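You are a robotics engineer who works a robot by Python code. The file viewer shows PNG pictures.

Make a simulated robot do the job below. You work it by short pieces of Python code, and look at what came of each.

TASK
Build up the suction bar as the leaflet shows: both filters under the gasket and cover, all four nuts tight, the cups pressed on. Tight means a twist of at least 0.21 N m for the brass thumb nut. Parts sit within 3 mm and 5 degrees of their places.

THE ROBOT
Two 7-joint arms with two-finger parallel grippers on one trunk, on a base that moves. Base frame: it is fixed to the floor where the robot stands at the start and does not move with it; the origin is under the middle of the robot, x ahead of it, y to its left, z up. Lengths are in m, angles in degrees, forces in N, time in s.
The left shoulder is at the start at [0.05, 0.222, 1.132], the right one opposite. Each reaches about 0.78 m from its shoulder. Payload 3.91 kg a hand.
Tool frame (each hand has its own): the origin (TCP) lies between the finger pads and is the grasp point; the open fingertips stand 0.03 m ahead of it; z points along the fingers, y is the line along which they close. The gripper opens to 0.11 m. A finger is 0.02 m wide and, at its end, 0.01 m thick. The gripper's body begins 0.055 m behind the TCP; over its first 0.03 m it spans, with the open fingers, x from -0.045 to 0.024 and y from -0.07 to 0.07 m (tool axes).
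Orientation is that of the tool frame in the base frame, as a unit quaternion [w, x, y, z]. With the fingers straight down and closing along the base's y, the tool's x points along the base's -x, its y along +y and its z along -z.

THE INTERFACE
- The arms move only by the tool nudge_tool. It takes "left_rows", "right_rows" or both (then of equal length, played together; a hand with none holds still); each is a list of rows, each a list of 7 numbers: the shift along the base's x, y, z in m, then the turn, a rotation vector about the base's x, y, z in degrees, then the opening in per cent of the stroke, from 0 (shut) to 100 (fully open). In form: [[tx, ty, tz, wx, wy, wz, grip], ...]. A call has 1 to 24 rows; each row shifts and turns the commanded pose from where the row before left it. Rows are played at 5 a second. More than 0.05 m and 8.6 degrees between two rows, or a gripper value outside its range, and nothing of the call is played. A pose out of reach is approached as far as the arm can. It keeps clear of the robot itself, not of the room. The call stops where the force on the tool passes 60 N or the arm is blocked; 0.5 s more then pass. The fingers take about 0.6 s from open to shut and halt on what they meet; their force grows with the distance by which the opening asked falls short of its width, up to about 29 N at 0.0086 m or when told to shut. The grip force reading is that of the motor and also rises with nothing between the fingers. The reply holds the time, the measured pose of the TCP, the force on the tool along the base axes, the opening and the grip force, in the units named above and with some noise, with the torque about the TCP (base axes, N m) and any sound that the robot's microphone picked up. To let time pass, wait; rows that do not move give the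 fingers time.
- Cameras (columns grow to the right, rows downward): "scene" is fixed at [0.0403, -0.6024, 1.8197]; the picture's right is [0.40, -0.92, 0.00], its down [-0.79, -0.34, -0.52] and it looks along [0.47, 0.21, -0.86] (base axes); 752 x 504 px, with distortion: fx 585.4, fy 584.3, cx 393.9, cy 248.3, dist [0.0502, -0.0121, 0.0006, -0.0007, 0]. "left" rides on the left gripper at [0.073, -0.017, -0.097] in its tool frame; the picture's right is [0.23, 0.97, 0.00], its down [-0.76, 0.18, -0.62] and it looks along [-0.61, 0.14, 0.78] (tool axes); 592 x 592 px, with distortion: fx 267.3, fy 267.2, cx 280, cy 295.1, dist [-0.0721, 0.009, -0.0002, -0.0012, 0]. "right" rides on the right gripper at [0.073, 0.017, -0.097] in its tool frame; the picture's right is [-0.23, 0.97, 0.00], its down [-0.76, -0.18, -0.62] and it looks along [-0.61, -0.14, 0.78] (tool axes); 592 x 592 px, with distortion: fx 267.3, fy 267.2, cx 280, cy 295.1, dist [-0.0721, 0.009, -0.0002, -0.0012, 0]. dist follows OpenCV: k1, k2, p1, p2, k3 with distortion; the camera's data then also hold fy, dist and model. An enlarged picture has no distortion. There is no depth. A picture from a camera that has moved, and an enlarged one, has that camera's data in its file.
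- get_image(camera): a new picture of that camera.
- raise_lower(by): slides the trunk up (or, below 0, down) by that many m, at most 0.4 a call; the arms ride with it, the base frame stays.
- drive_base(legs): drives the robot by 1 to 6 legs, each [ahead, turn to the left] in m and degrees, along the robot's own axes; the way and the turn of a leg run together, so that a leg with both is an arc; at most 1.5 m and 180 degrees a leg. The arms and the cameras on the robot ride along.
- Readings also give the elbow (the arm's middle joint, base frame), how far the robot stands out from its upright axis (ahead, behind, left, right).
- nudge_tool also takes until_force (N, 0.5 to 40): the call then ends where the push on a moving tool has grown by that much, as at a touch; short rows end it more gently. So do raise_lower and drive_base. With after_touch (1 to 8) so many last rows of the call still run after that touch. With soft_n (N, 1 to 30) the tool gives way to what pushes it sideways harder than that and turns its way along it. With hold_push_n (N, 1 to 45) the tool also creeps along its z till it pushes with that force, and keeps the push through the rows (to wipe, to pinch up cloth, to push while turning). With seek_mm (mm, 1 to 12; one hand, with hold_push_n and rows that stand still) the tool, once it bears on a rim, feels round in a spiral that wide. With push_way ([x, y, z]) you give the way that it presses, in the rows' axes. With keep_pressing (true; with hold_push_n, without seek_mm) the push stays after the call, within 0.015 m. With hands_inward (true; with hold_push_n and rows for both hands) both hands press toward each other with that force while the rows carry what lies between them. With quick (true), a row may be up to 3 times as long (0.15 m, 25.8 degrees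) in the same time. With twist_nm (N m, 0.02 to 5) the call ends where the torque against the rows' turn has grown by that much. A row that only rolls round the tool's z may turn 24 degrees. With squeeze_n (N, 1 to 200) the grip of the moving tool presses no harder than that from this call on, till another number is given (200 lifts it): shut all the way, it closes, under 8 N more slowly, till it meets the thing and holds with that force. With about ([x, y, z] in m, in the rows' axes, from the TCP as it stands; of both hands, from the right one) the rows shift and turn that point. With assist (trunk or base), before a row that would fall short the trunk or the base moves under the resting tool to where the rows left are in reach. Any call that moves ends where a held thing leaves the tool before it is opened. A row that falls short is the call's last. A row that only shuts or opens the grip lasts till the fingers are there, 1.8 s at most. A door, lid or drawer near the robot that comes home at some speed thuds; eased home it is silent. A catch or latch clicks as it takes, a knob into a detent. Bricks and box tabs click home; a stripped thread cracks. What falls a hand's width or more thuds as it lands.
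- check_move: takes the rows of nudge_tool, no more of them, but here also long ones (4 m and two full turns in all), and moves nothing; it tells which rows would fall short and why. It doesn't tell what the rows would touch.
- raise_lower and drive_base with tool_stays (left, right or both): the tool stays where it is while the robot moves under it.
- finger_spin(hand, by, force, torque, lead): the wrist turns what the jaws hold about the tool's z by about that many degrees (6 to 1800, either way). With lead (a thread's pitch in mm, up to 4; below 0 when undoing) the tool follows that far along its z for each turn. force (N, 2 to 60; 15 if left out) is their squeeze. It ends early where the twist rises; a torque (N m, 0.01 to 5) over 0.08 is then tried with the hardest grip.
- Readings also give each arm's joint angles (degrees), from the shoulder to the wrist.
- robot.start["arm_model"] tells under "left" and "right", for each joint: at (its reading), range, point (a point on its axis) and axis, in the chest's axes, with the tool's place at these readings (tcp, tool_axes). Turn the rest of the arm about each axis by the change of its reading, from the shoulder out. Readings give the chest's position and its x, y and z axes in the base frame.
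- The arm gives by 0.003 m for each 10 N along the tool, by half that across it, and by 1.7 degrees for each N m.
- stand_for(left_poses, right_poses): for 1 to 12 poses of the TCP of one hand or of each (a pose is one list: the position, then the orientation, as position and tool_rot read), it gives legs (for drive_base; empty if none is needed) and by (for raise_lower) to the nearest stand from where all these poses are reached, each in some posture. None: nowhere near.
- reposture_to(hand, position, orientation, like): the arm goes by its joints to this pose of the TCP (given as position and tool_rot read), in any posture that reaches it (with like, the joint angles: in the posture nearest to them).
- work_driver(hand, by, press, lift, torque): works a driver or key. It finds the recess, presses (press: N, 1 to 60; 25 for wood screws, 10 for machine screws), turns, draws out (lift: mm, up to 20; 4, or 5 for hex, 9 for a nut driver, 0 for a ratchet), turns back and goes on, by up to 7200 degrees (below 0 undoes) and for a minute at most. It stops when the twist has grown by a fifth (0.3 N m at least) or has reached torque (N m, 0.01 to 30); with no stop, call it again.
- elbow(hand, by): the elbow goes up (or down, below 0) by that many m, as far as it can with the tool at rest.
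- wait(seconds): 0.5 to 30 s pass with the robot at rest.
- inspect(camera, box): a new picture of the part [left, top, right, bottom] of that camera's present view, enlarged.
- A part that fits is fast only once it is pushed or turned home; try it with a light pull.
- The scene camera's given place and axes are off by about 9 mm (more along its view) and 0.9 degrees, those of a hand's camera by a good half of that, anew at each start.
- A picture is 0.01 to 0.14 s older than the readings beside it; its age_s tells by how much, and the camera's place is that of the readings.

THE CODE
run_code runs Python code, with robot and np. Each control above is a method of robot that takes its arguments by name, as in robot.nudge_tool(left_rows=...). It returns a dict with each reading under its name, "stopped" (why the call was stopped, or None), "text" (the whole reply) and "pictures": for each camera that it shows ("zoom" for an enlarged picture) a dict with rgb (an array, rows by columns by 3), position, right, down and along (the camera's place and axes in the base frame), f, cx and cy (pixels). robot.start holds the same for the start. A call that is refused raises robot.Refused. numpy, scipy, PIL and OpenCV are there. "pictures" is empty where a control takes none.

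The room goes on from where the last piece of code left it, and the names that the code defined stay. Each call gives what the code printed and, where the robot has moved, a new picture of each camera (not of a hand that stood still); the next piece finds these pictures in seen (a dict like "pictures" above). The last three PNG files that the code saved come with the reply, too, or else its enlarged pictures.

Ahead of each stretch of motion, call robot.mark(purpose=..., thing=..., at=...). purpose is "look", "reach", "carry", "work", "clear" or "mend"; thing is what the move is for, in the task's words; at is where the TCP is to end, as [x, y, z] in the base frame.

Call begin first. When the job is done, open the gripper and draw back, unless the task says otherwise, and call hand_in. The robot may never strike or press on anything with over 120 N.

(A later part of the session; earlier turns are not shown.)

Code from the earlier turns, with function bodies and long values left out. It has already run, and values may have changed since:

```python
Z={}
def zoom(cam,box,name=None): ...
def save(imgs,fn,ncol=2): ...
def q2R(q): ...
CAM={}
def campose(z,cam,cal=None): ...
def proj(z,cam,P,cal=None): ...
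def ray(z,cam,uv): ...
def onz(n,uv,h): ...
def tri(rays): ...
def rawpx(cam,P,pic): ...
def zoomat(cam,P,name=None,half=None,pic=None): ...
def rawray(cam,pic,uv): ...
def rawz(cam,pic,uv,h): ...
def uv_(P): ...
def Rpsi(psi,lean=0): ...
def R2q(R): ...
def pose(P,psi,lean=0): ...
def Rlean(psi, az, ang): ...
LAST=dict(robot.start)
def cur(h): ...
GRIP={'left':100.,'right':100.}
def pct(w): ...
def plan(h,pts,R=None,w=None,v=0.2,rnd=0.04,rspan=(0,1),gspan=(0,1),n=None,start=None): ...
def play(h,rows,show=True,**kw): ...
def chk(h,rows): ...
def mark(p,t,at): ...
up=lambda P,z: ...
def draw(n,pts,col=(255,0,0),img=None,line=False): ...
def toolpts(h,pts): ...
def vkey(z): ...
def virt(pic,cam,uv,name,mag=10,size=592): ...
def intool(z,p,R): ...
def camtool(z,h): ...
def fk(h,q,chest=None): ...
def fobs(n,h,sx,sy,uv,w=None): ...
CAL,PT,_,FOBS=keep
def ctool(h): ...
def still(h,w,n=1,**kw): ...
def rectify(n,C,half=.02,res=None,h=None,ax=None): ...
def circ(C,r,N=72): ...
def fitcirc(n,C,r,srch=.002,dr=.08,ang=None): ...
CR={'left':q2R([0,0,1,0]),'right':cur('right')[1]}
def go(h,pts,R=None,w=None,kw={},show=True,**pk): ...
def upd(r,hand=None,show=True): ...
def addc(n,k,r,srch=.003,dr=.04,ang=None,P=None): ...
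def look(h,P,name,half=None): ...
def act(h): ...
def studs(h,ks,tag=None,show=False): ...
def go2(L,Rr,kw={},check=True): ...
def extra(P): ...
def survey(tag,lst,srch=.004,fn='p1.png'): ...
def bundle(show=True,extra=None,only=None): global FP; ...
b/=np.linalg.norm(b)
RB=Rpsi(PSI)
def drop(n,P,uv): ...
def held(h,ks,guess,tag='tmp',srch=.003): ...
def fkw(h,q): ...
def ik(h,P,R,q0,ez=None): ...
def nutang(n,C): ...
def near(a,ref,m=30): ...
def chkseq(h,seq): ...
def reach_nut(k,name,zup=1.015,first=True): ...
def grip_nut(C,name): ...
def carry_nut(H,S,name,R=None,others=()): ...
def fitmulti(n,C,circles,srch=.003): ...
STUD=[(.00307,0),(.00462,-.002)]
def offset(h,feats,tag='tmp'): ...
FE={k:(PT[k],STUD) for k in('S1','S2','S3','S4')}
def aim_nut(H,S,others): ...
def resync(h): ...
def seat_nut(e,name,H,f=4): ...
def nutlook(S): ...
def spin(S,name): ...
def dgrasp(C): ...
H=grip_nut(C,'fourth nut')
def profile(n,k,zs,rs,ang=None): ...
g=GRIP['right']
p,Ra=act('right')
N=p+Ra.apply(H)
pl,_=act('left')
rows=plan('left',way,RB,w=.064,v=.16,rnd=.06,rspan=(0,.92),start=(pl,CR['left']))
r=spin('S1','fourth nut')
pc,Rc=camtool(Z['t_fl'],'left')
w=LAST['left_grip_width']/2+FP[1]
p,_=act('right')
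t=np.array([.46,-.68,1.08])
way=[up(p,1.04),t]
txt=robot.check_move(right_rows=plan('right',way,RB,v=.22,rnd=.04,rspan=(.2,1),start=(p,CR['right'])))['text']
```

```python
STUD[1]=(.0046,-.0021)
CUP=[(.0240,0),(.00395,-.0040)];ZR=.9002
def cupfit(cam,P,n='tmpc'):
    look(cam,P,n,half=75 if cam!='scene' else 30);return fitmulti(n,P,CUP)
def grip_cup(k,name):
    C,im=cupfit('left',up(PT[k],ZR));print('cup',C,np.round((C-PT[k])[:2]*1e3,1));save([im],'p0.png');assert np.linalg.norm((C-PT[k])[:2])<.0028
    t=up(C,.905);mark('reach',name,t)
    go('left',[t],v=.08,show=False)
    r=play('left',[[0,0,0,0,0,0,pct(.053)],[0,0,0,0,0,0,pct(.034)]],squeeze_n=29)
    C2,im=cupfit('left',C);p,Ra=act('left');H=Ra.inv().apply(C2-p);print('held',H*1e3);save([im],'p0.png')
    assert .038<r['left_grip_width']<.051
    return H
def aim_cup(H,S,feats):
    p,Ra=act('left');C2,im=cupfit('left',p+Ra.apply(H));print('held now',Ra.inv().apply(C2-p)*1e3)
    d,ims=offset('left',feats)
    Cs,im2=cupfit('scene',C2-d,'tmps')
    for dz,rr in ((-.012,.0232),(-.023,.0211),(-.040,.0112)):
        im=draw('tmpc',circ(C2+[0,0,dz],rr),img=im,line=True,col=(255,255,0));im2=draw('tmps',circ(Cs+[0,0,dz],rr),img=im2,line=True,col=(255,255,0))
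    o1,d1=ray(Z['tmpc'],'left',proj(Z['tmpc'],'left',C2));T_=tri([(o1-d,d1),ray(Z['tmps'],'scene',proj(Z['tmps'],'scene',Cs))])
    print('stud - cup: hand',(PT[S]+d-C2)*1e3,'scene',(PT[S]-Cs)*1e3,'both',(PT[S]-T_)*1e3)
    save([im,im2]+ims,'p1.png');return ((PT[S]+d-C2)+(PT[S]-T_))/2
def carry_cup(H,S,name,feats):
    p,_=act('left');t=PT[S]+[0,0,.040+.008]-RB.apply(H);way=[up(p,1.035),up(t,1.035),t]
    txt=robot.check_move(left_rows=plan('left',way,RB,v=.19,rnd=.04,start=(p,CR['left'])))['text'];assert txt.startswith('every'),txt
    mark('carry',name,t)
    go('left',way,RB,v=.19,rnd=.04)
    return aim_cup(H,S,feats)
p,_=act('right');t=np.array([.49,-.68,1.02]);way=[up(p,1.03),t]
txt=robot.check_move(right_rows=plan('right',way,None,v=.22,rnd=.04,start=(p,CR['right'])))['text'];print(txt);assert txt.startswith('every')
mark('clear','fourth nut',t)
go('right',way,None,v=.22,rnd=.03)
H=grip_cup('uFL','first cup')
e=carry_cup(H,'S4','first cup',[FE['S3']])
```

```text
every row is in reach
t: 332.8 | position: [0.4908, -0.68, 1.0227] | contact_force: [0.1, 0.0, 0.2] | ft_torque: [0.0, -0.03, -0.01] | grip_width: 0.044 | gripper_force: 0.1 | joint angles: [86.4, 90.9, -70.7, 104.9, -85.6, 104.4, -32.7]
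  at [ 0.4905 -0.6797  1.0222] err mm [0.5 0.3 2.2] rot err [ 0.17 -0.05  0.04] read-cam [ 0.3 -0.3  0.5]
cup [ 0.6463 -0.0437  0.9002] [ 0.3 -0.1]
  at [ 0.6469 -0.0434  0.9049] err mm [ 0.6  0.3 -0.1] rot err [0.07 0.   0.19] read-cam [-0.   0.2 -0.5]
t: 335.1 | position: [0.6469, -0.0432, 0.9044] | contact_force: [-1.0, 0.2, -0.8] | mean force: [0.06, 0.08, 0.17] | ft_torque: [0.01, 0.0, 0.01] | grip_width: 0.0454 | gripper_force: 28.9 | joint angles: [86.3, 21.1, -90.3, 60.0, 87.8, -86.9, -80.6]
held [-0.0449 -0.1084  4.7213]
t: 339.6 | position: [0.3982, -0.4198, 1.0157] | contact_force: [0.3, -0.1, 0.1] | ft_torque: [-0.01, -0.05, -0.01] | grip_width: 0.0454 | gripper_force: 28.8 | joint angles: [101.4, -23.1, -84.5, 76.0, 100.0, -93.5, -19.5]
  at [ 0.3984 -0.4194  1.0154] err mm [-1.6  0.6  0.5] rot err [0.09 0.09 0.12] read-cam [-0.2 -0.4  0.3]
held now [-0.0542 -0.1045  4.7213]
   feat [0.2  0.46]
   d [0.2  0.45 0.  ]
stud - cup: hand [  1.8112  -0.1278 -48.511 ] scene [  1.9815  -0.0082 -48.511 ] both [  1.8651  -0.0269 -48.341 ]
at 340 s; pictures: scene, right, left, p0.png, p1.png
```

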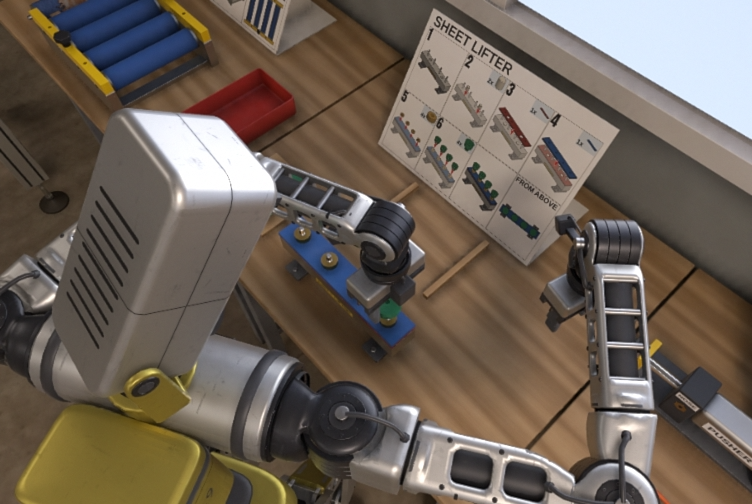

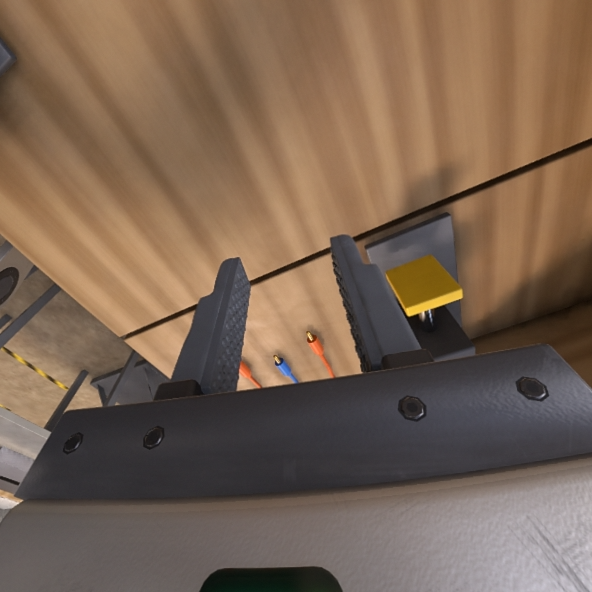

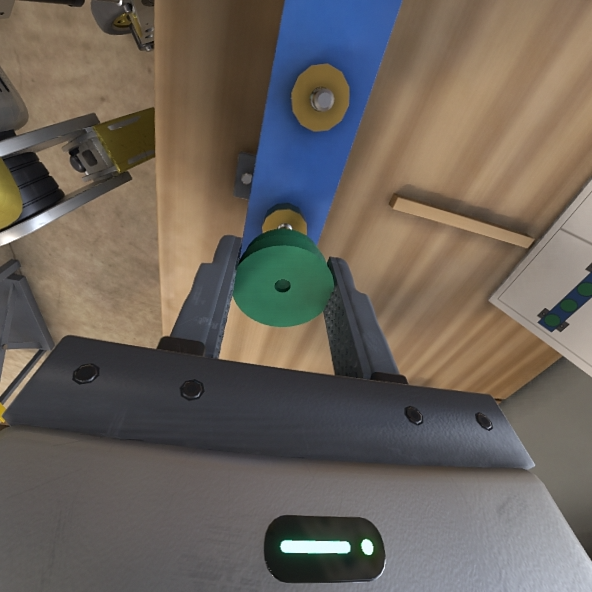

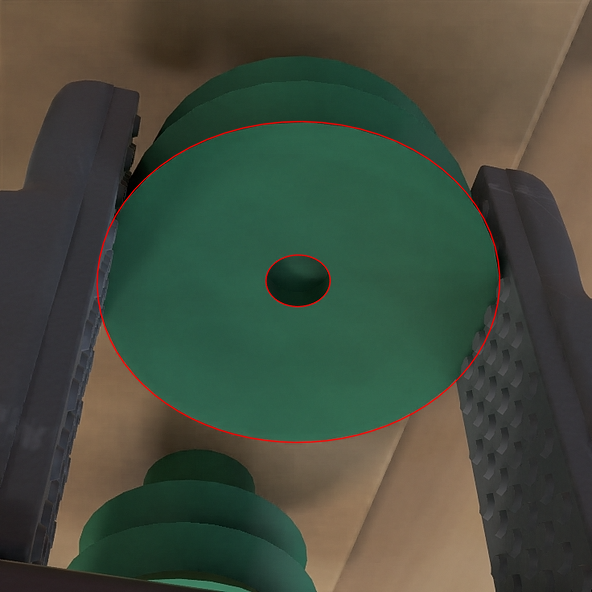

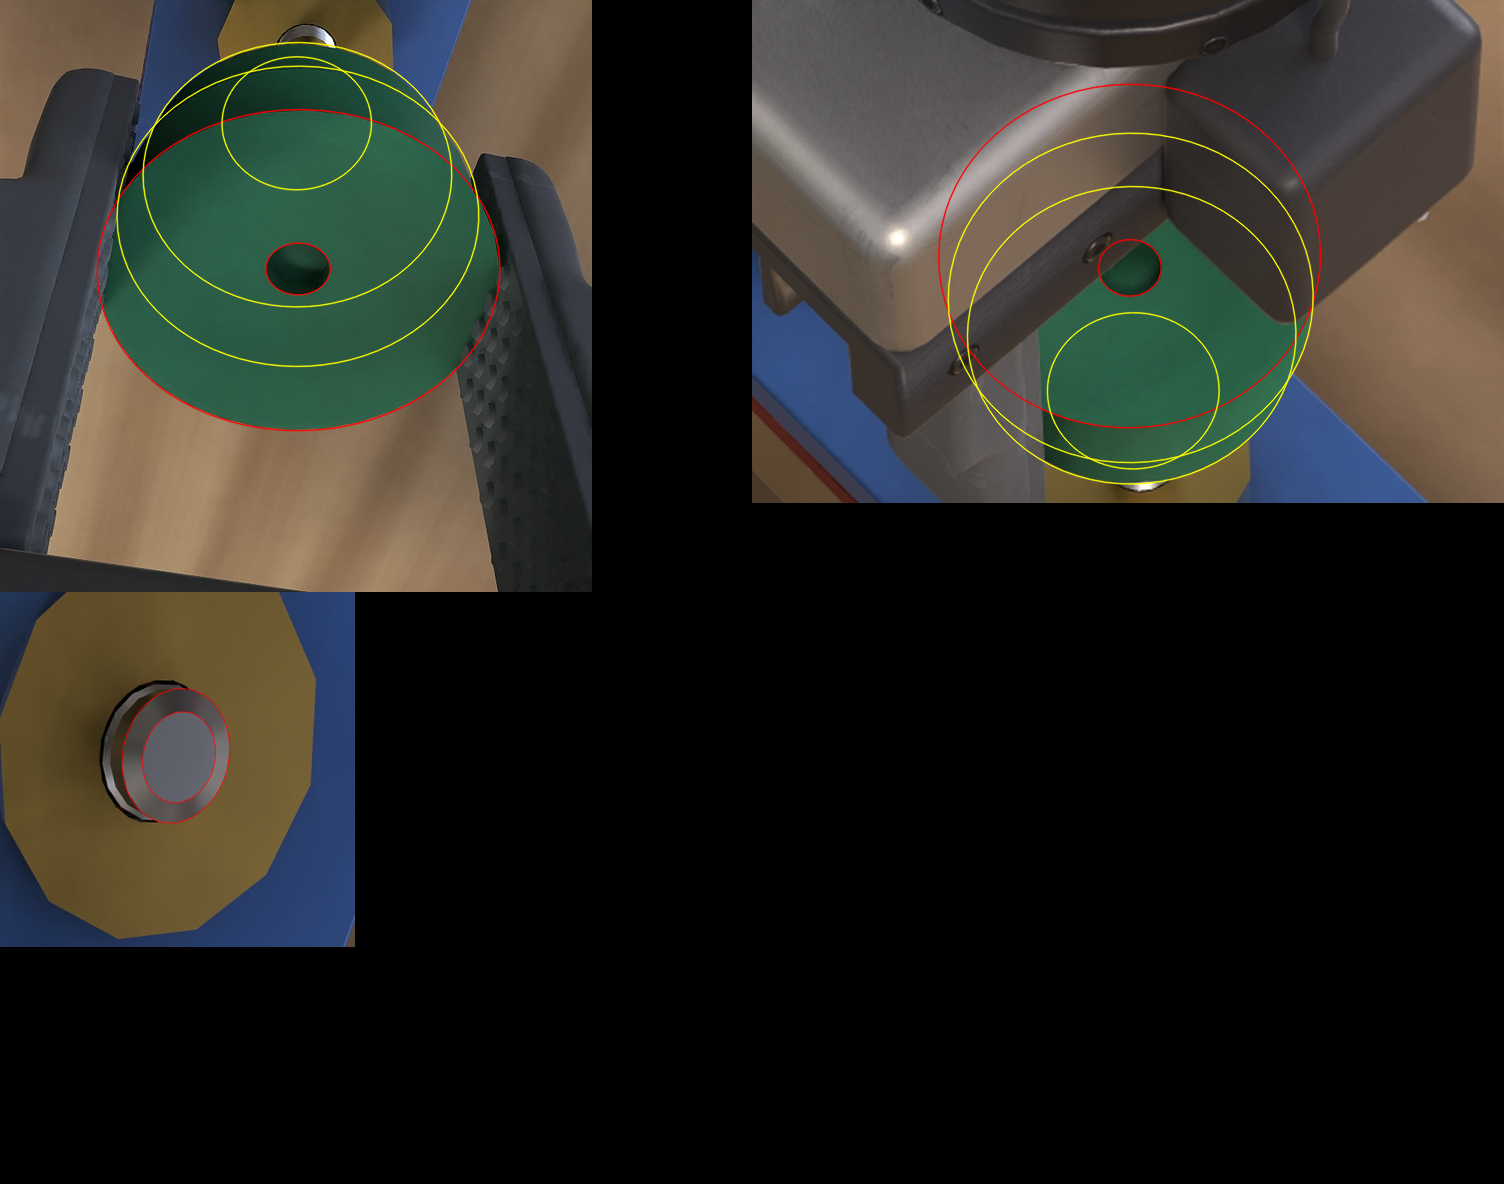

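```python
p,_=act('left');t=p+e+[0,0,.040-.0152-.002]
txt=robot.check_move(left_rows=plan('left',[up(t,p[2]-.004),t-[0,0,.008]],None,v=.018,rnd=.002,start=(p,CR['left'])))['text'];print(txt);assert txt.startswith('every')
mark('carry','first cup',t+[0,0,.002])
r=go('left',[up(t,p[2]-.004),t],v=.016,rnd=.002,kw=dict(until_force=5))
def cupstate(H,S,fn='p1.png'):
    p,Ra=act('left');C2,im=cupfit('left',p+Ra.apply(H));print('held now',Ra.inv().apply(C2-p)*1e3,'cup bottom z %.4f'%(C2[2]-.04),'xy off',np.round((C2-PT[S])[:2]*1e3,1))
    save([im],fn);return C2
C2=cupstate(H,'S4')
```

```text
every row is in reach
t: 341.5 | position: [0.4009, -0.4215, 1.0057] | contact_force: [0.3, 0.9, -1.0] | ft_torque: [0.0, 0.07, -0.02] | grip_width: 0.0454 | gripper_force: 28.3 | joint angles: [100.2, -23.3, -85.6, 75.8, 99.1, -92.8, -19.9] | stopped in row 7 (left hand): the force on the tool changed by as much as was asked; the commanded pose now lies on the row's line, as far along as the tool got
STOPPED stopped in row 7 (left hand): the force on the tool changed by as much as was asked; the commanded pose now lies on the row's line, as far along as the tool got
  at [ 0.4013 -0.4205  1.0053] err mm [ 1.1 -1.1 15.5] rot err [0.21 0.13 0.09] read-cam [-0.4 -1.   0.4]
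held now [-0.0283 -0.0951  4.7213] cup bottom z 0.9606 xy off [ 1.3 -0.5]
at 342 s; pictures: scene, left, p1.png
```

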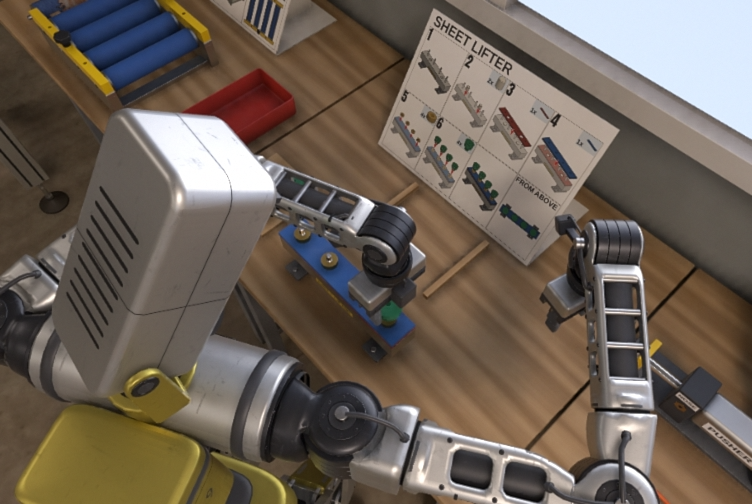

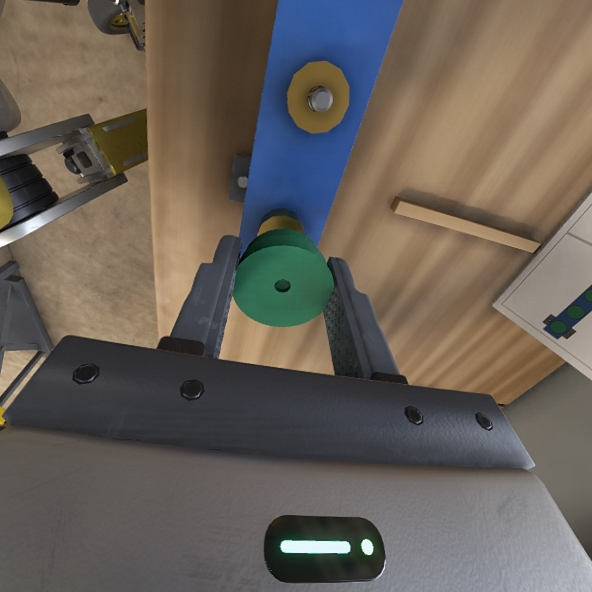

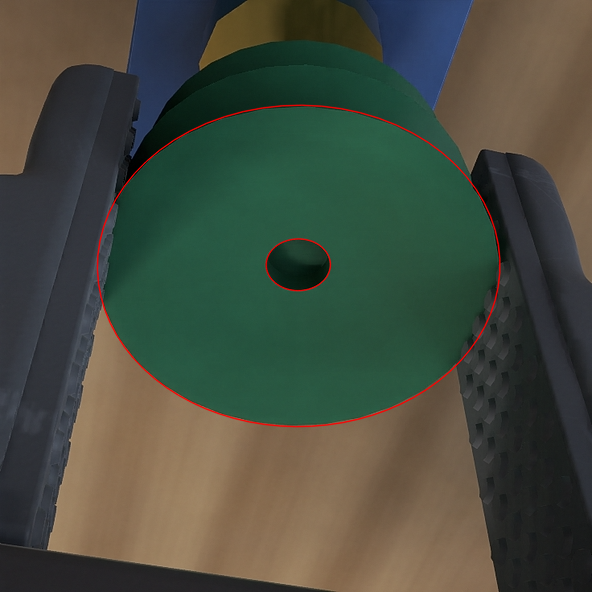

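```python
e=aim_cup(H,'S4',[FE['S3']]);save([np.zeros((8,8,3),np.uint8)],'p1.png')
```

```text
held now [-0.0428 -0.1296  4.7213]
   feat [0.86 0.07]
   d [0.85 0.07 0.03]
stud - cup: hand [ -0.4129   0.5966 -38.3889] scene [ -0.0409   0.9847 -38.3889] both [ -0.3082   0.9115 -37.9192]
at 342 s; pictures: p1.png
```

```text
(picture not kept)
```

```python
p,_=act('left');mark('work','first cup',up(p,.9917));g=GRIP['left']
r=play('left',[[float(e[0]),float(e[1]),0,0,0,0,g]]+[[0,0,-.002,0,0,0,g]]*9,until_force=10);print(r['text'].split('\n')[-3:])
C2=cupstate(H,'S4')
```

```text
t: 343.9 | position: [0.4005, -0.4202, 0.9957] | contact_force: [-0.1, -1.2, -0.2] | ft_torque: [-0.01, 0.0, 0.02] | grip_width: 0.0454 | gripper_force: 29.2 | joint angles: [99.1, -23.0, -86.4, 76.7, 98.1, -92.0, -19.5] | heard: snap | stopped in row 9 (left hand): the force on the tool changed by as much as was asked; the commanded pose now lies on the row's line, as far along as the tool got
STOPPED stopped in row 9 (left hand): the force on the tool changed by as much as was asked; the commanded pose now lies on the row's line, as far along as the tool got
['chest axes: [[0.9931, 0.1173, 0.0001], [-0.1173, 0.9931, 0.0], [0.0, 0.0, 1.0]]', 'heard: snap', "stopped in row 9 (left hand): the force on the tool changed by as much as was asked; the commanded pose now lies on the row's line, as far along as the tool got"]
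held now [-0.0355 -0.1123  4.7213] cup bottom z 0.9513 xy off [0.9 0.1]
at 344 s; pictures: scene, left, p1.png
```

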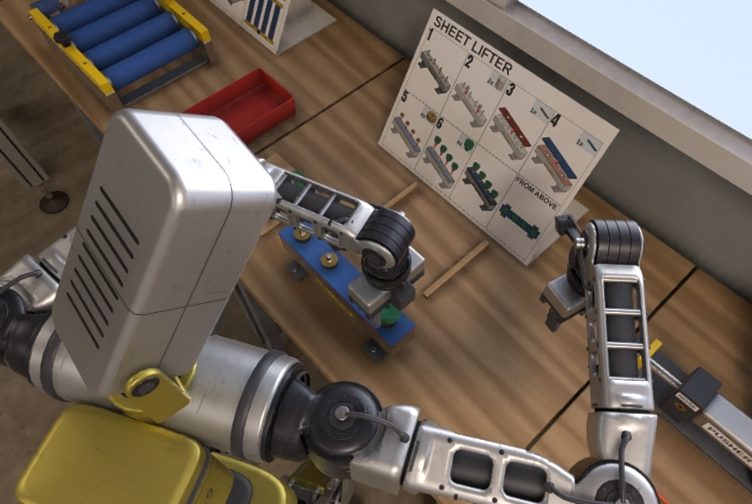

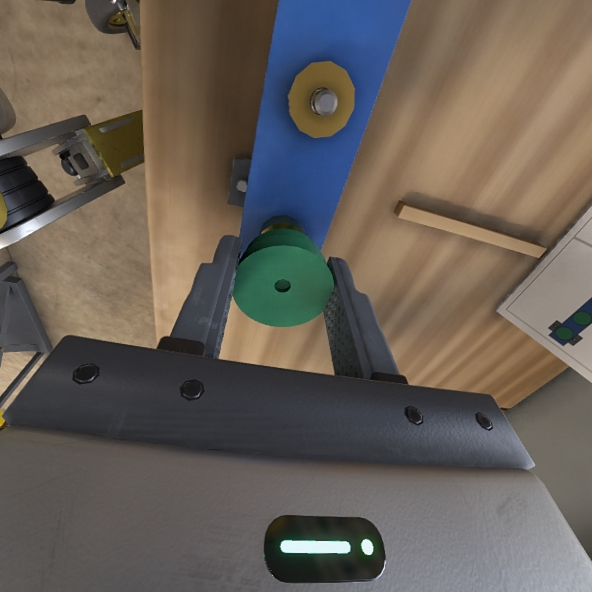

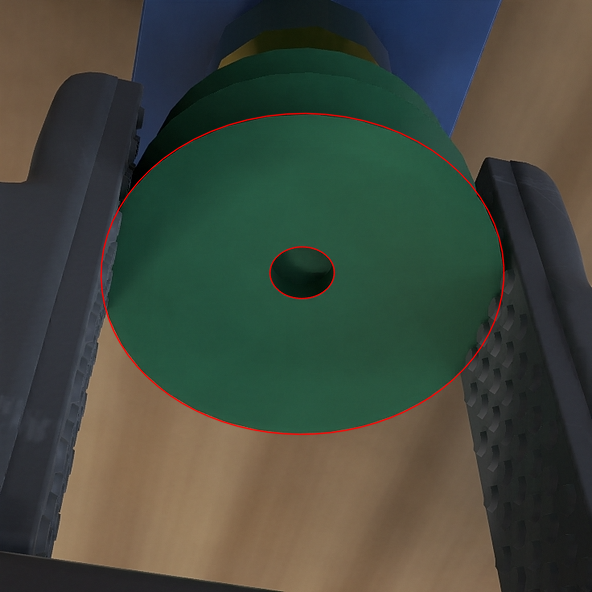

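```python
def scenez(S):
    "height of a cup's rim on stud S from the scene camera"
    C,im=cupfit('scene',up(PT[S],.9912),'tmps');o,d_=ray(Z['tmps'],'scene',proj(Z['tmps'],'scene',C));s_=(PT[S]-o)[:2]@d_[:2]/(d_[:2]@d_[:2]);P=o+s_*d_
    print('   scene: cup bottom z %.4f, side off %.1f mm'%(P[2]-.04,np.linalg.norm((P-PT[S])[:2])*1e3));return im
scenez('S4')
p,_=act('left');mark('work','first cup',p)
r=play('left',[[0,0,-.002,0,0,0,g]]*3+[[0,0,0,0,0,0,g]]*2);scenez('S4')
r=play('left',[[0,0,.0025,0,0,0,g]]*3+[[0,0,0,0,0,0,g]]*3);im=scenez('S4')
C2=cupstate(H,'S4');save([im],'p1.png')
```

```text
scene: cup bottom z 0.9505, side off 0.1 mm
t: 344.9 | position: [0.4005, -0.4201, 0.9956] | contact_force: [-0.9, -0.2, 14.7] | mean force: [-1.68, -0.56, 14.31] | ft_torque: [0.04, 0.04, 0.0] | grip_width: 0.0454 | gripper_force: 29.5 | joint angles: [98.9, -23.0, -86.4, 76.6, 98.0, -91.9, -19.6]
   scene: cup bottom z 0.9507, side off 0.2 mm
t: 346.2 | position: [0.4006, -0.4202, 0.9956] | contact_force: [-2.5, -1.5, -3.2] | mean force: [-2.14, -0.94, -2.94] | ft_torque: [-0.07, 0.01, 0.05] | grip_width: 0.0454 | gripper_force: 28.9 | joint angles: [98.9, -22.9, -86.3, 76.7, 98.0, -92.0, -19.5]
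   scene: cup bottom z 0.9507, side off 0.1 mm
held now [-0.0395 -0.1217  4.7213] cup bottom z 0.9512 xy off [1.  0.1]
at 346 s; pictures: scene, p1.png
```

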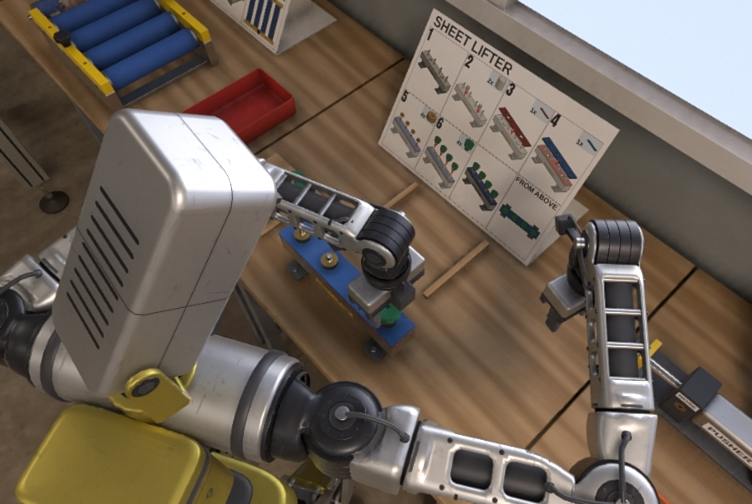

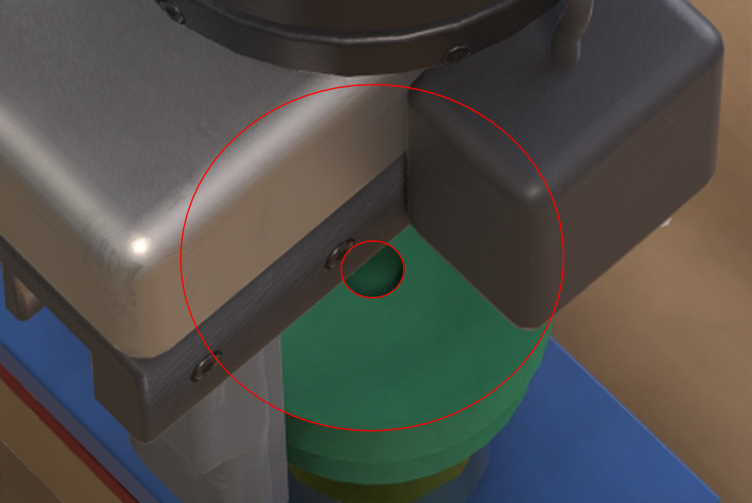

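```python
def next_cup(prev,k,name):
    p,_=act('left');t=up(PT[k],.945);way=[up(p,1.055),up(t,1.02),t]
    txt=robot.check_move(left_rows=plan('left',way,RB,v=.22,rnd=.03,start=(p,CR['left'])))['text'];assert txt.startswith('every'),txt
    mark('clear',prev,way[0]);still('left',.063)
    mark('reach',name,up(t,.905));go('left',way,RB,v=.22,rnd=.03)
    return grip_cup(k,name)
H=next_cup('first cup','uNL','second cup')
im=scenez('S4');save([im],'p2.png')
e=carry_cup(H,'S3','second cup',[FE['S2']])
```

```text
t: 346.8 | position: [0.4015, -0.4186, 0.9974] | contact_force: [-0.7, 0.6, 0.0] | mean force: [-0.76, -0.15, -1.37] | ft_torque: [0.0, -0.01, 0.02] | grip_width: 0.0633 | gripper_force: 0.1 | joint angles: [99.0, -22.8, -86.2, 76.6, 98.0, -92.1, -19.6]
t: 350.6 | position: [0.575, -0.013, 0.9449] | contact_force: [0.2, -0.3, 0.1] | ft_torque: [0.03, 0.05, 0.01] | grip_width: 0.0633 | gripper_force: 0.0 | joint angles: [87.4, 37.7, -85.5, 86.8, 87.9, -92.8, -70.6]
  at [ 0.5748 -0.0131  0.9445] err mm [ 2.4 -0.6 -0.5] rot err [-0.03  0.18  0.18] read-cam [0.2 0.1 0.4]
cup [ 0.574  -0.0124  0.9002] [1.6 0.1]
  at [ 0.572  -0.012   0.9044] err mm [-2.   0.4 -0.6] rot err [-0.09  0.07  0.06] read-cam [-0.2 -0.4  0.2]
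t: 352.8 | position: [0.5713, -0.012, 0.9047] | contact_force: [0.3, -0.4, 0.1] | mean force: [0.13, -0.3, 0.06] | ft_torque: [0.01, -0.01, 0.0] | grip_width: 0.0454 | gripper_force: 28.8 | joint angles: [84.3, 37.9, -88.4, 86.8, 85.8, -88.0, -70.6]
held [-0.2273 -0.0115  5.0034]
   scene: cup bottom z 0.9506, side off 0.1 mm
t: 356.8 | position: [0.429, -0.3491, 1.0161] | contact_force: [0.1, 0.4, 0.1] | ft_torque: [-0.02, 0.01, -0.02] | grip_width: 0.0454 | gripper_force: 28.8 | joint angles: [98.6, -9.4, -83.8, 87.4, 98.4, -95.1, -21.9]
  at [ 0.4288 -0.3497  1.0158] err mm [-0.4  1.1  0.6] rot err [-0.12  0.06  0.08] read-cam [0.2 0.6 0.3]
held now [-0.2385 -0.0381  5.0035]
   feat [ 0.96 -0.1 ]
   d [ 0.94 -0.1   0.03]
stud - cup: hand [  1.4097  -1.1414 -48.5478] scene [  1.5308  -1.0923 -48.5478] both [  1.4515  -1.1026 -48.4627]
at 357 s; pictures: scene, left, p0.png, p2.png, p1.png
```

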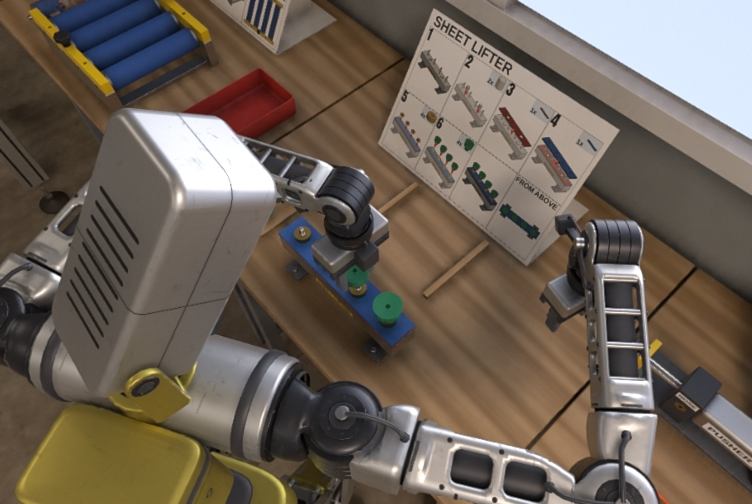

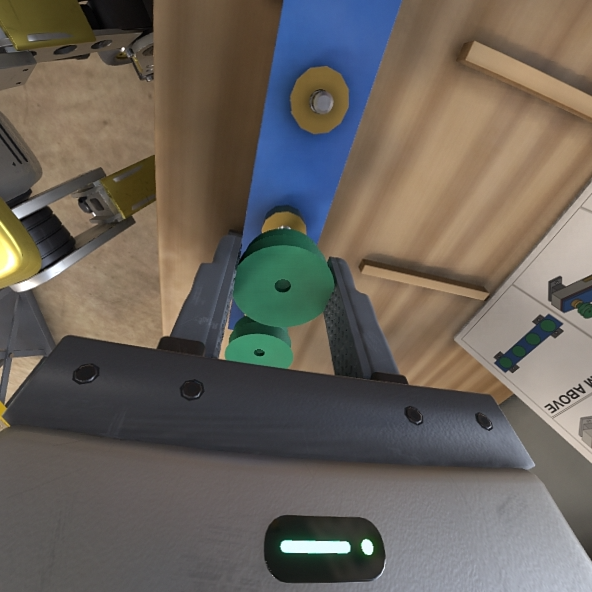

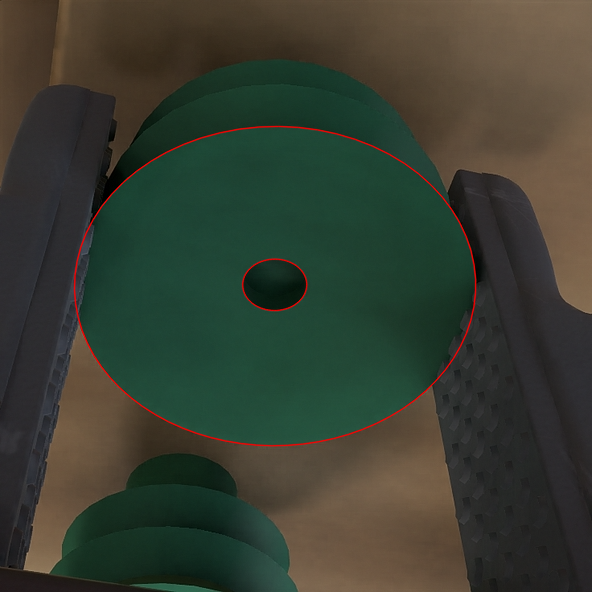

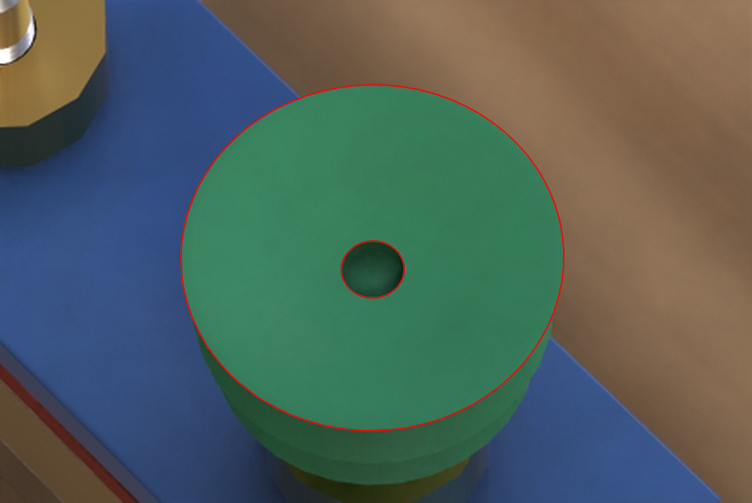

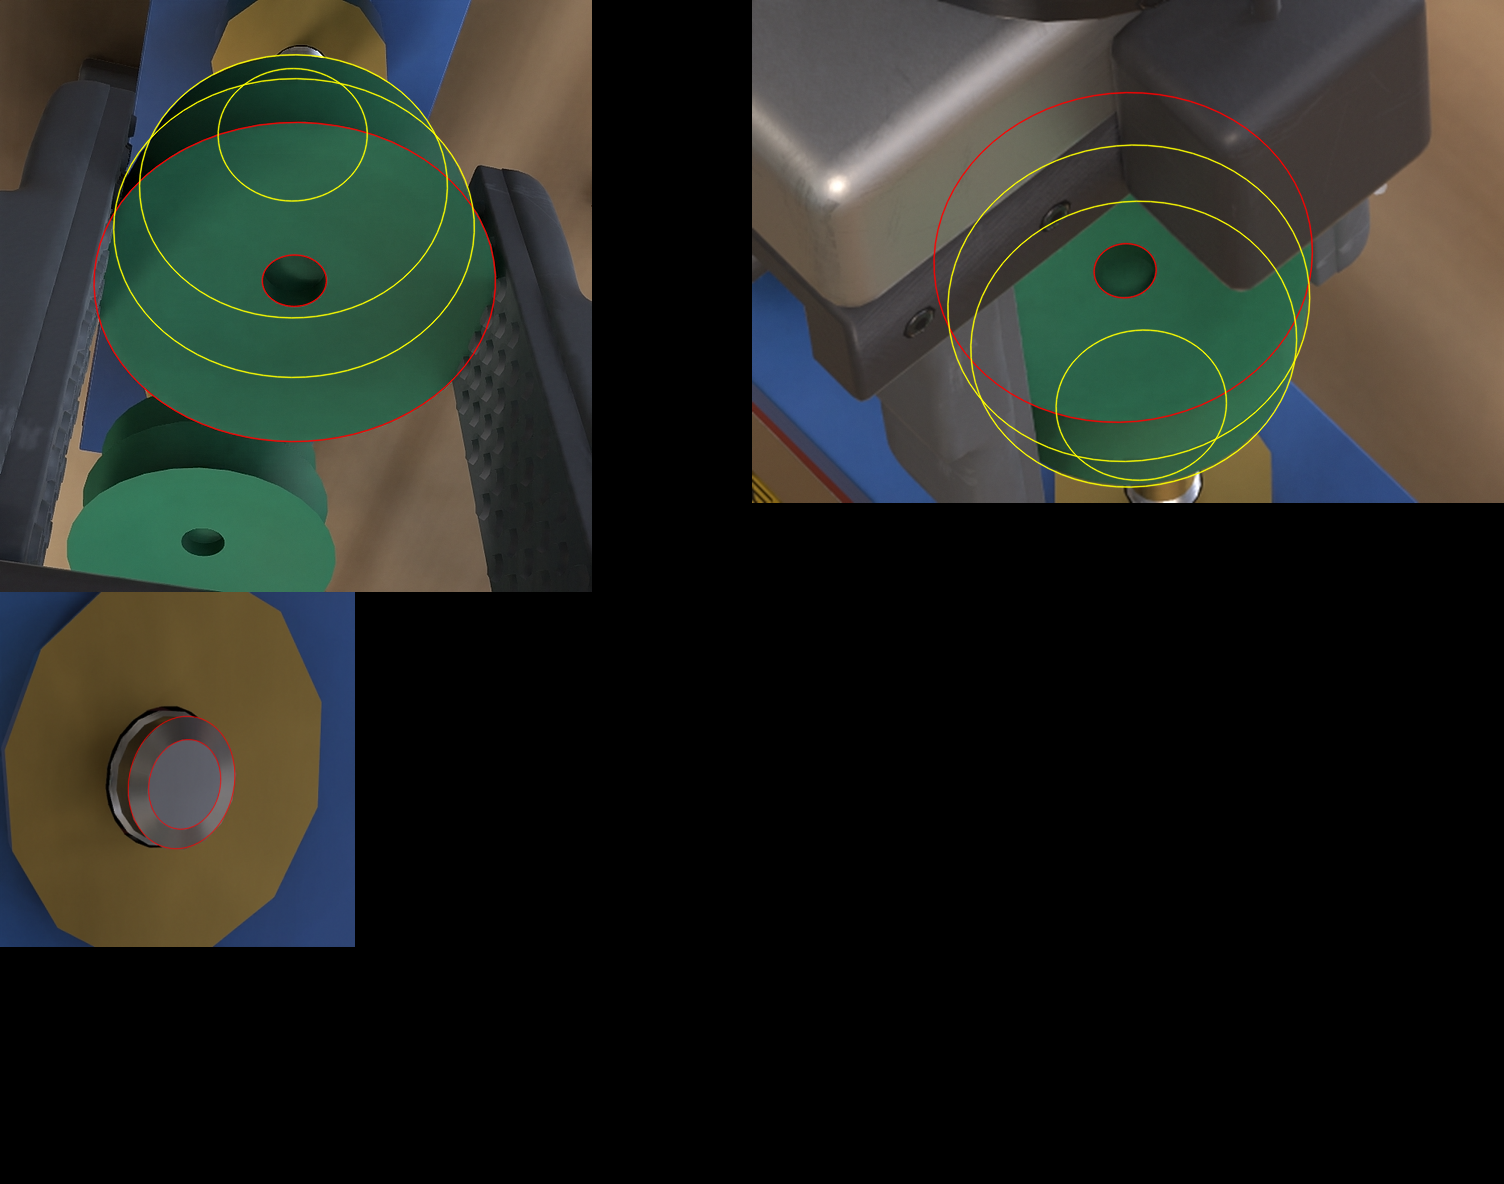

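```python
def press_cup(e,H,S,name):
    p,_=act('left');home=p+e*[.85,.85,1]+[0,0,.029];t=home-[0,0,.009];g=GRIP['left']
    mark('work',name,home)
    r=go('left',[up(t,p[2]-.004),t],v=.016,rnd=.002,kw=dict(until_force=15))
    C2=cupstate(H,S,'p3.png')
    if abs(C2[2]-.04-.951)>.0015 or 'snap' not in r['text']: return False
    r=play('left',[[0,0,.0018,0,0,0,g]]+[[0,0,0,0,0,0,g]]*3);im=scenez(S);save([im],'p3.png')
    return r['left_mean force'][2]<-1.5
ok=press_cup(e,H,'S3','second cup');print(ok)
```

```text
t: 359.6 | position: [0.4294, -0.3508, 0.9954] | contact_force: [-2.4, 1.8, 0.7] | ft_torque: [0.03, 0.08, 0.04] | grip_width: 0.0454 | gripper_force: 28.9 | joint angles: [96.5, -9.6, -85.5, 87.5, 96.5, -93.7, -22.0] | heard: snap | stopped in row 12 (left hand): the force on the tool changed by as much as was asked; the commanded pose now lies on the row's line, as far along as the tool got
STOPPED stopped in row 12 (left hand): the force on the tool changed by as much as was asked; the commanded pose now lies on the row's line, as far along as the tool got
  at [ 0.4299 -0.3512  0.9953] err mm [-0.1 -0.5  8. ] rot err [0.06 0.21 0.05] read-cam [-0.5  0.4  0.1]
held now [-0.2385 -0.0381  5.0035] cup bottom z 0.9503 xy off [ 0.6 -0.4]
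t: 360.5 | position: [0.4294, -0.3508, 0.9954] | contact_force: [-2.0, 1.4, -1.6] | mean force: [-2.49, 1.11, -1.85] | ft_torque: [-0.01, 0.0, 0.02] | grip_width: 0.0454 | gripper_force: 29.2 | joint angles: [96.5, -9.6, -85.5, 87.5, 96.5, -93.7, -21.9]
   scene: cup bottom z 0.9508, side off 0.0 mm
True
at 361 s; pictures: scene, left, p3.png
```

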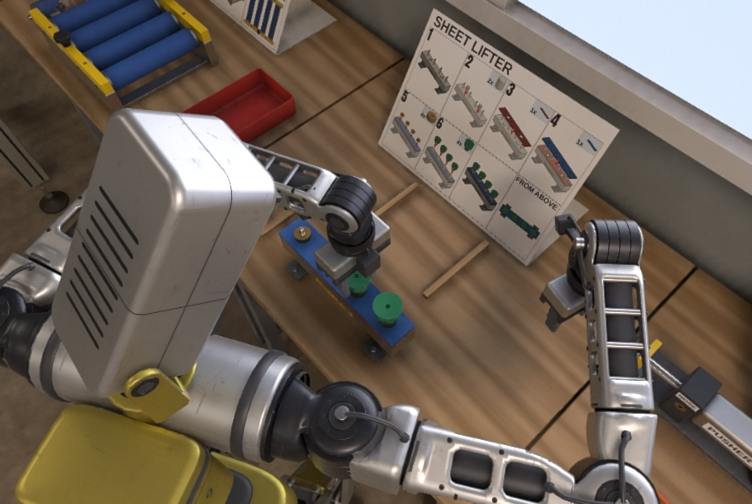

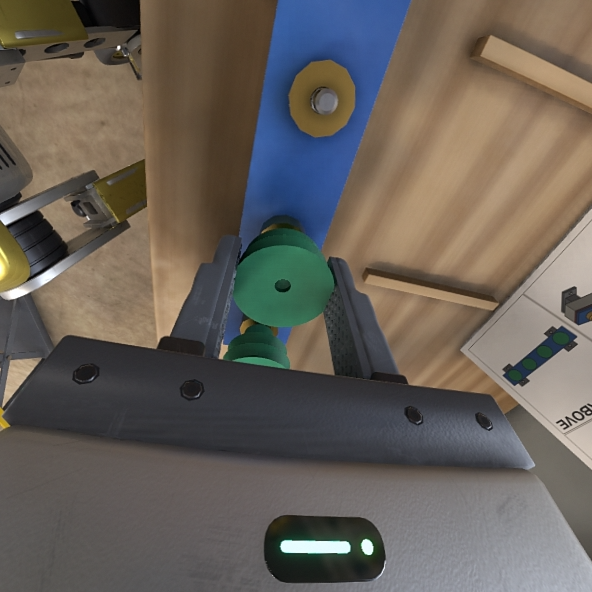

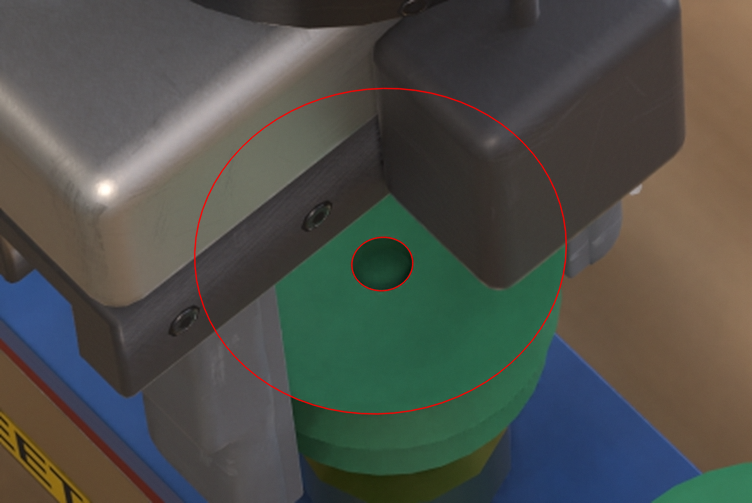

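```python
look('left',up(PT['S4'],.955),'tmp',half=30);a=zoom('scene',[455,163,515,203]);save([Z['tmp'],a],'p2.png')
H=next_cup('second cup','uFR','third cup')
scenez('S3')
e=carry_cup(H,'S2','third cup',[FE['S1']])
```

```text
t: 361.1 | position: [0.4309, -0.3507, 0.9972] | contact_force: [-0.8, 0.0, -0.7] | mean force: [-0.62, 0.57, -0.43] | ft_torque: [-0.03, 0.03, -0.02] | grip_width: 0.0631 | gripper_force: 0.0 | joint angles: [96.6, -9.7, -85.4, 87.1, 96.6, -93.8, -22.2]
t: 364.2 | position: [0.6146, -0.1167, 0.9452] | contact_force: [0.2, 1.1, 0.2] | ft_torque: [-0.02, -0.02, 0.0] | grip_width: 0.0631 | gripper_force: 0.1 | joint angles: [88.9, 17.5, -87.2, 70.2, 88.3, -92.1, -66.9]
  at [ 0.6147 -0.1169  0.9452] err mm [-0.   0.3  0.2] rot err [0.04 0.25 0.09] read-cam [-0.1  0.2 -0. ]
cup [ 0.6157 -0.1169  0.9002] [1.  0.2]
  at [ 0.6157 -0.117   0.905 ] err mm [-0.  -0.1  0. ] rot err [0.03 0.25 0.02] read-cam [-0.2 -0.5 -0.1]
t: 366.3 | position: [0.6155, -0.1175, 0.9048] | contact_force: [-0.5, -0.6, 0.1] | mean force: [0.07, -0.01, -0.06] | ft_torque: [0.03, 0.03, -0.01] | grip_width: 0.0453 | gripper_force: 29.6 | joint angles: [84.8, 17.1, -88.4, 69.2, 85.5, -88.5, -67.4]
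held [-0.3835 -0.0269  4.7624]
   scene: cup bottom z 0.9507, side off 0.1 mm
t: 369.4 | position: [0.4567, -0.2835, 1.0154] | contact_force: [0.0, 0.4, 0.5] | ft_torque: [0.02, 0.0, 0.0] | grip_width: 0.0453 | gripper_force: 28.8 | joint angles: [96.9, 2.6, -83.1, 93.7, 97.7, -96.7, -27.6]
  at [ 0.4573 -0.2832  1.0152] err mm [-1.2 -1.7  0.3] rot err [0.05 0.26 0.14] read-cam [-0.6 -0.3  0.2]
held now [-0.3738 -0.1045  4.7627]
   feat [-0.48 -0.25]
   d [-0.47 -0.24 -0.01]
stud - cup: hand [  0.7991   1.4074 -48.2681] scene [  0.867    1.3395 -48.2681] both [  0.8331   1.3632 -48.2869]
at 369 s; pictures: scene, left, p2.png, p0.png, p1.png
```

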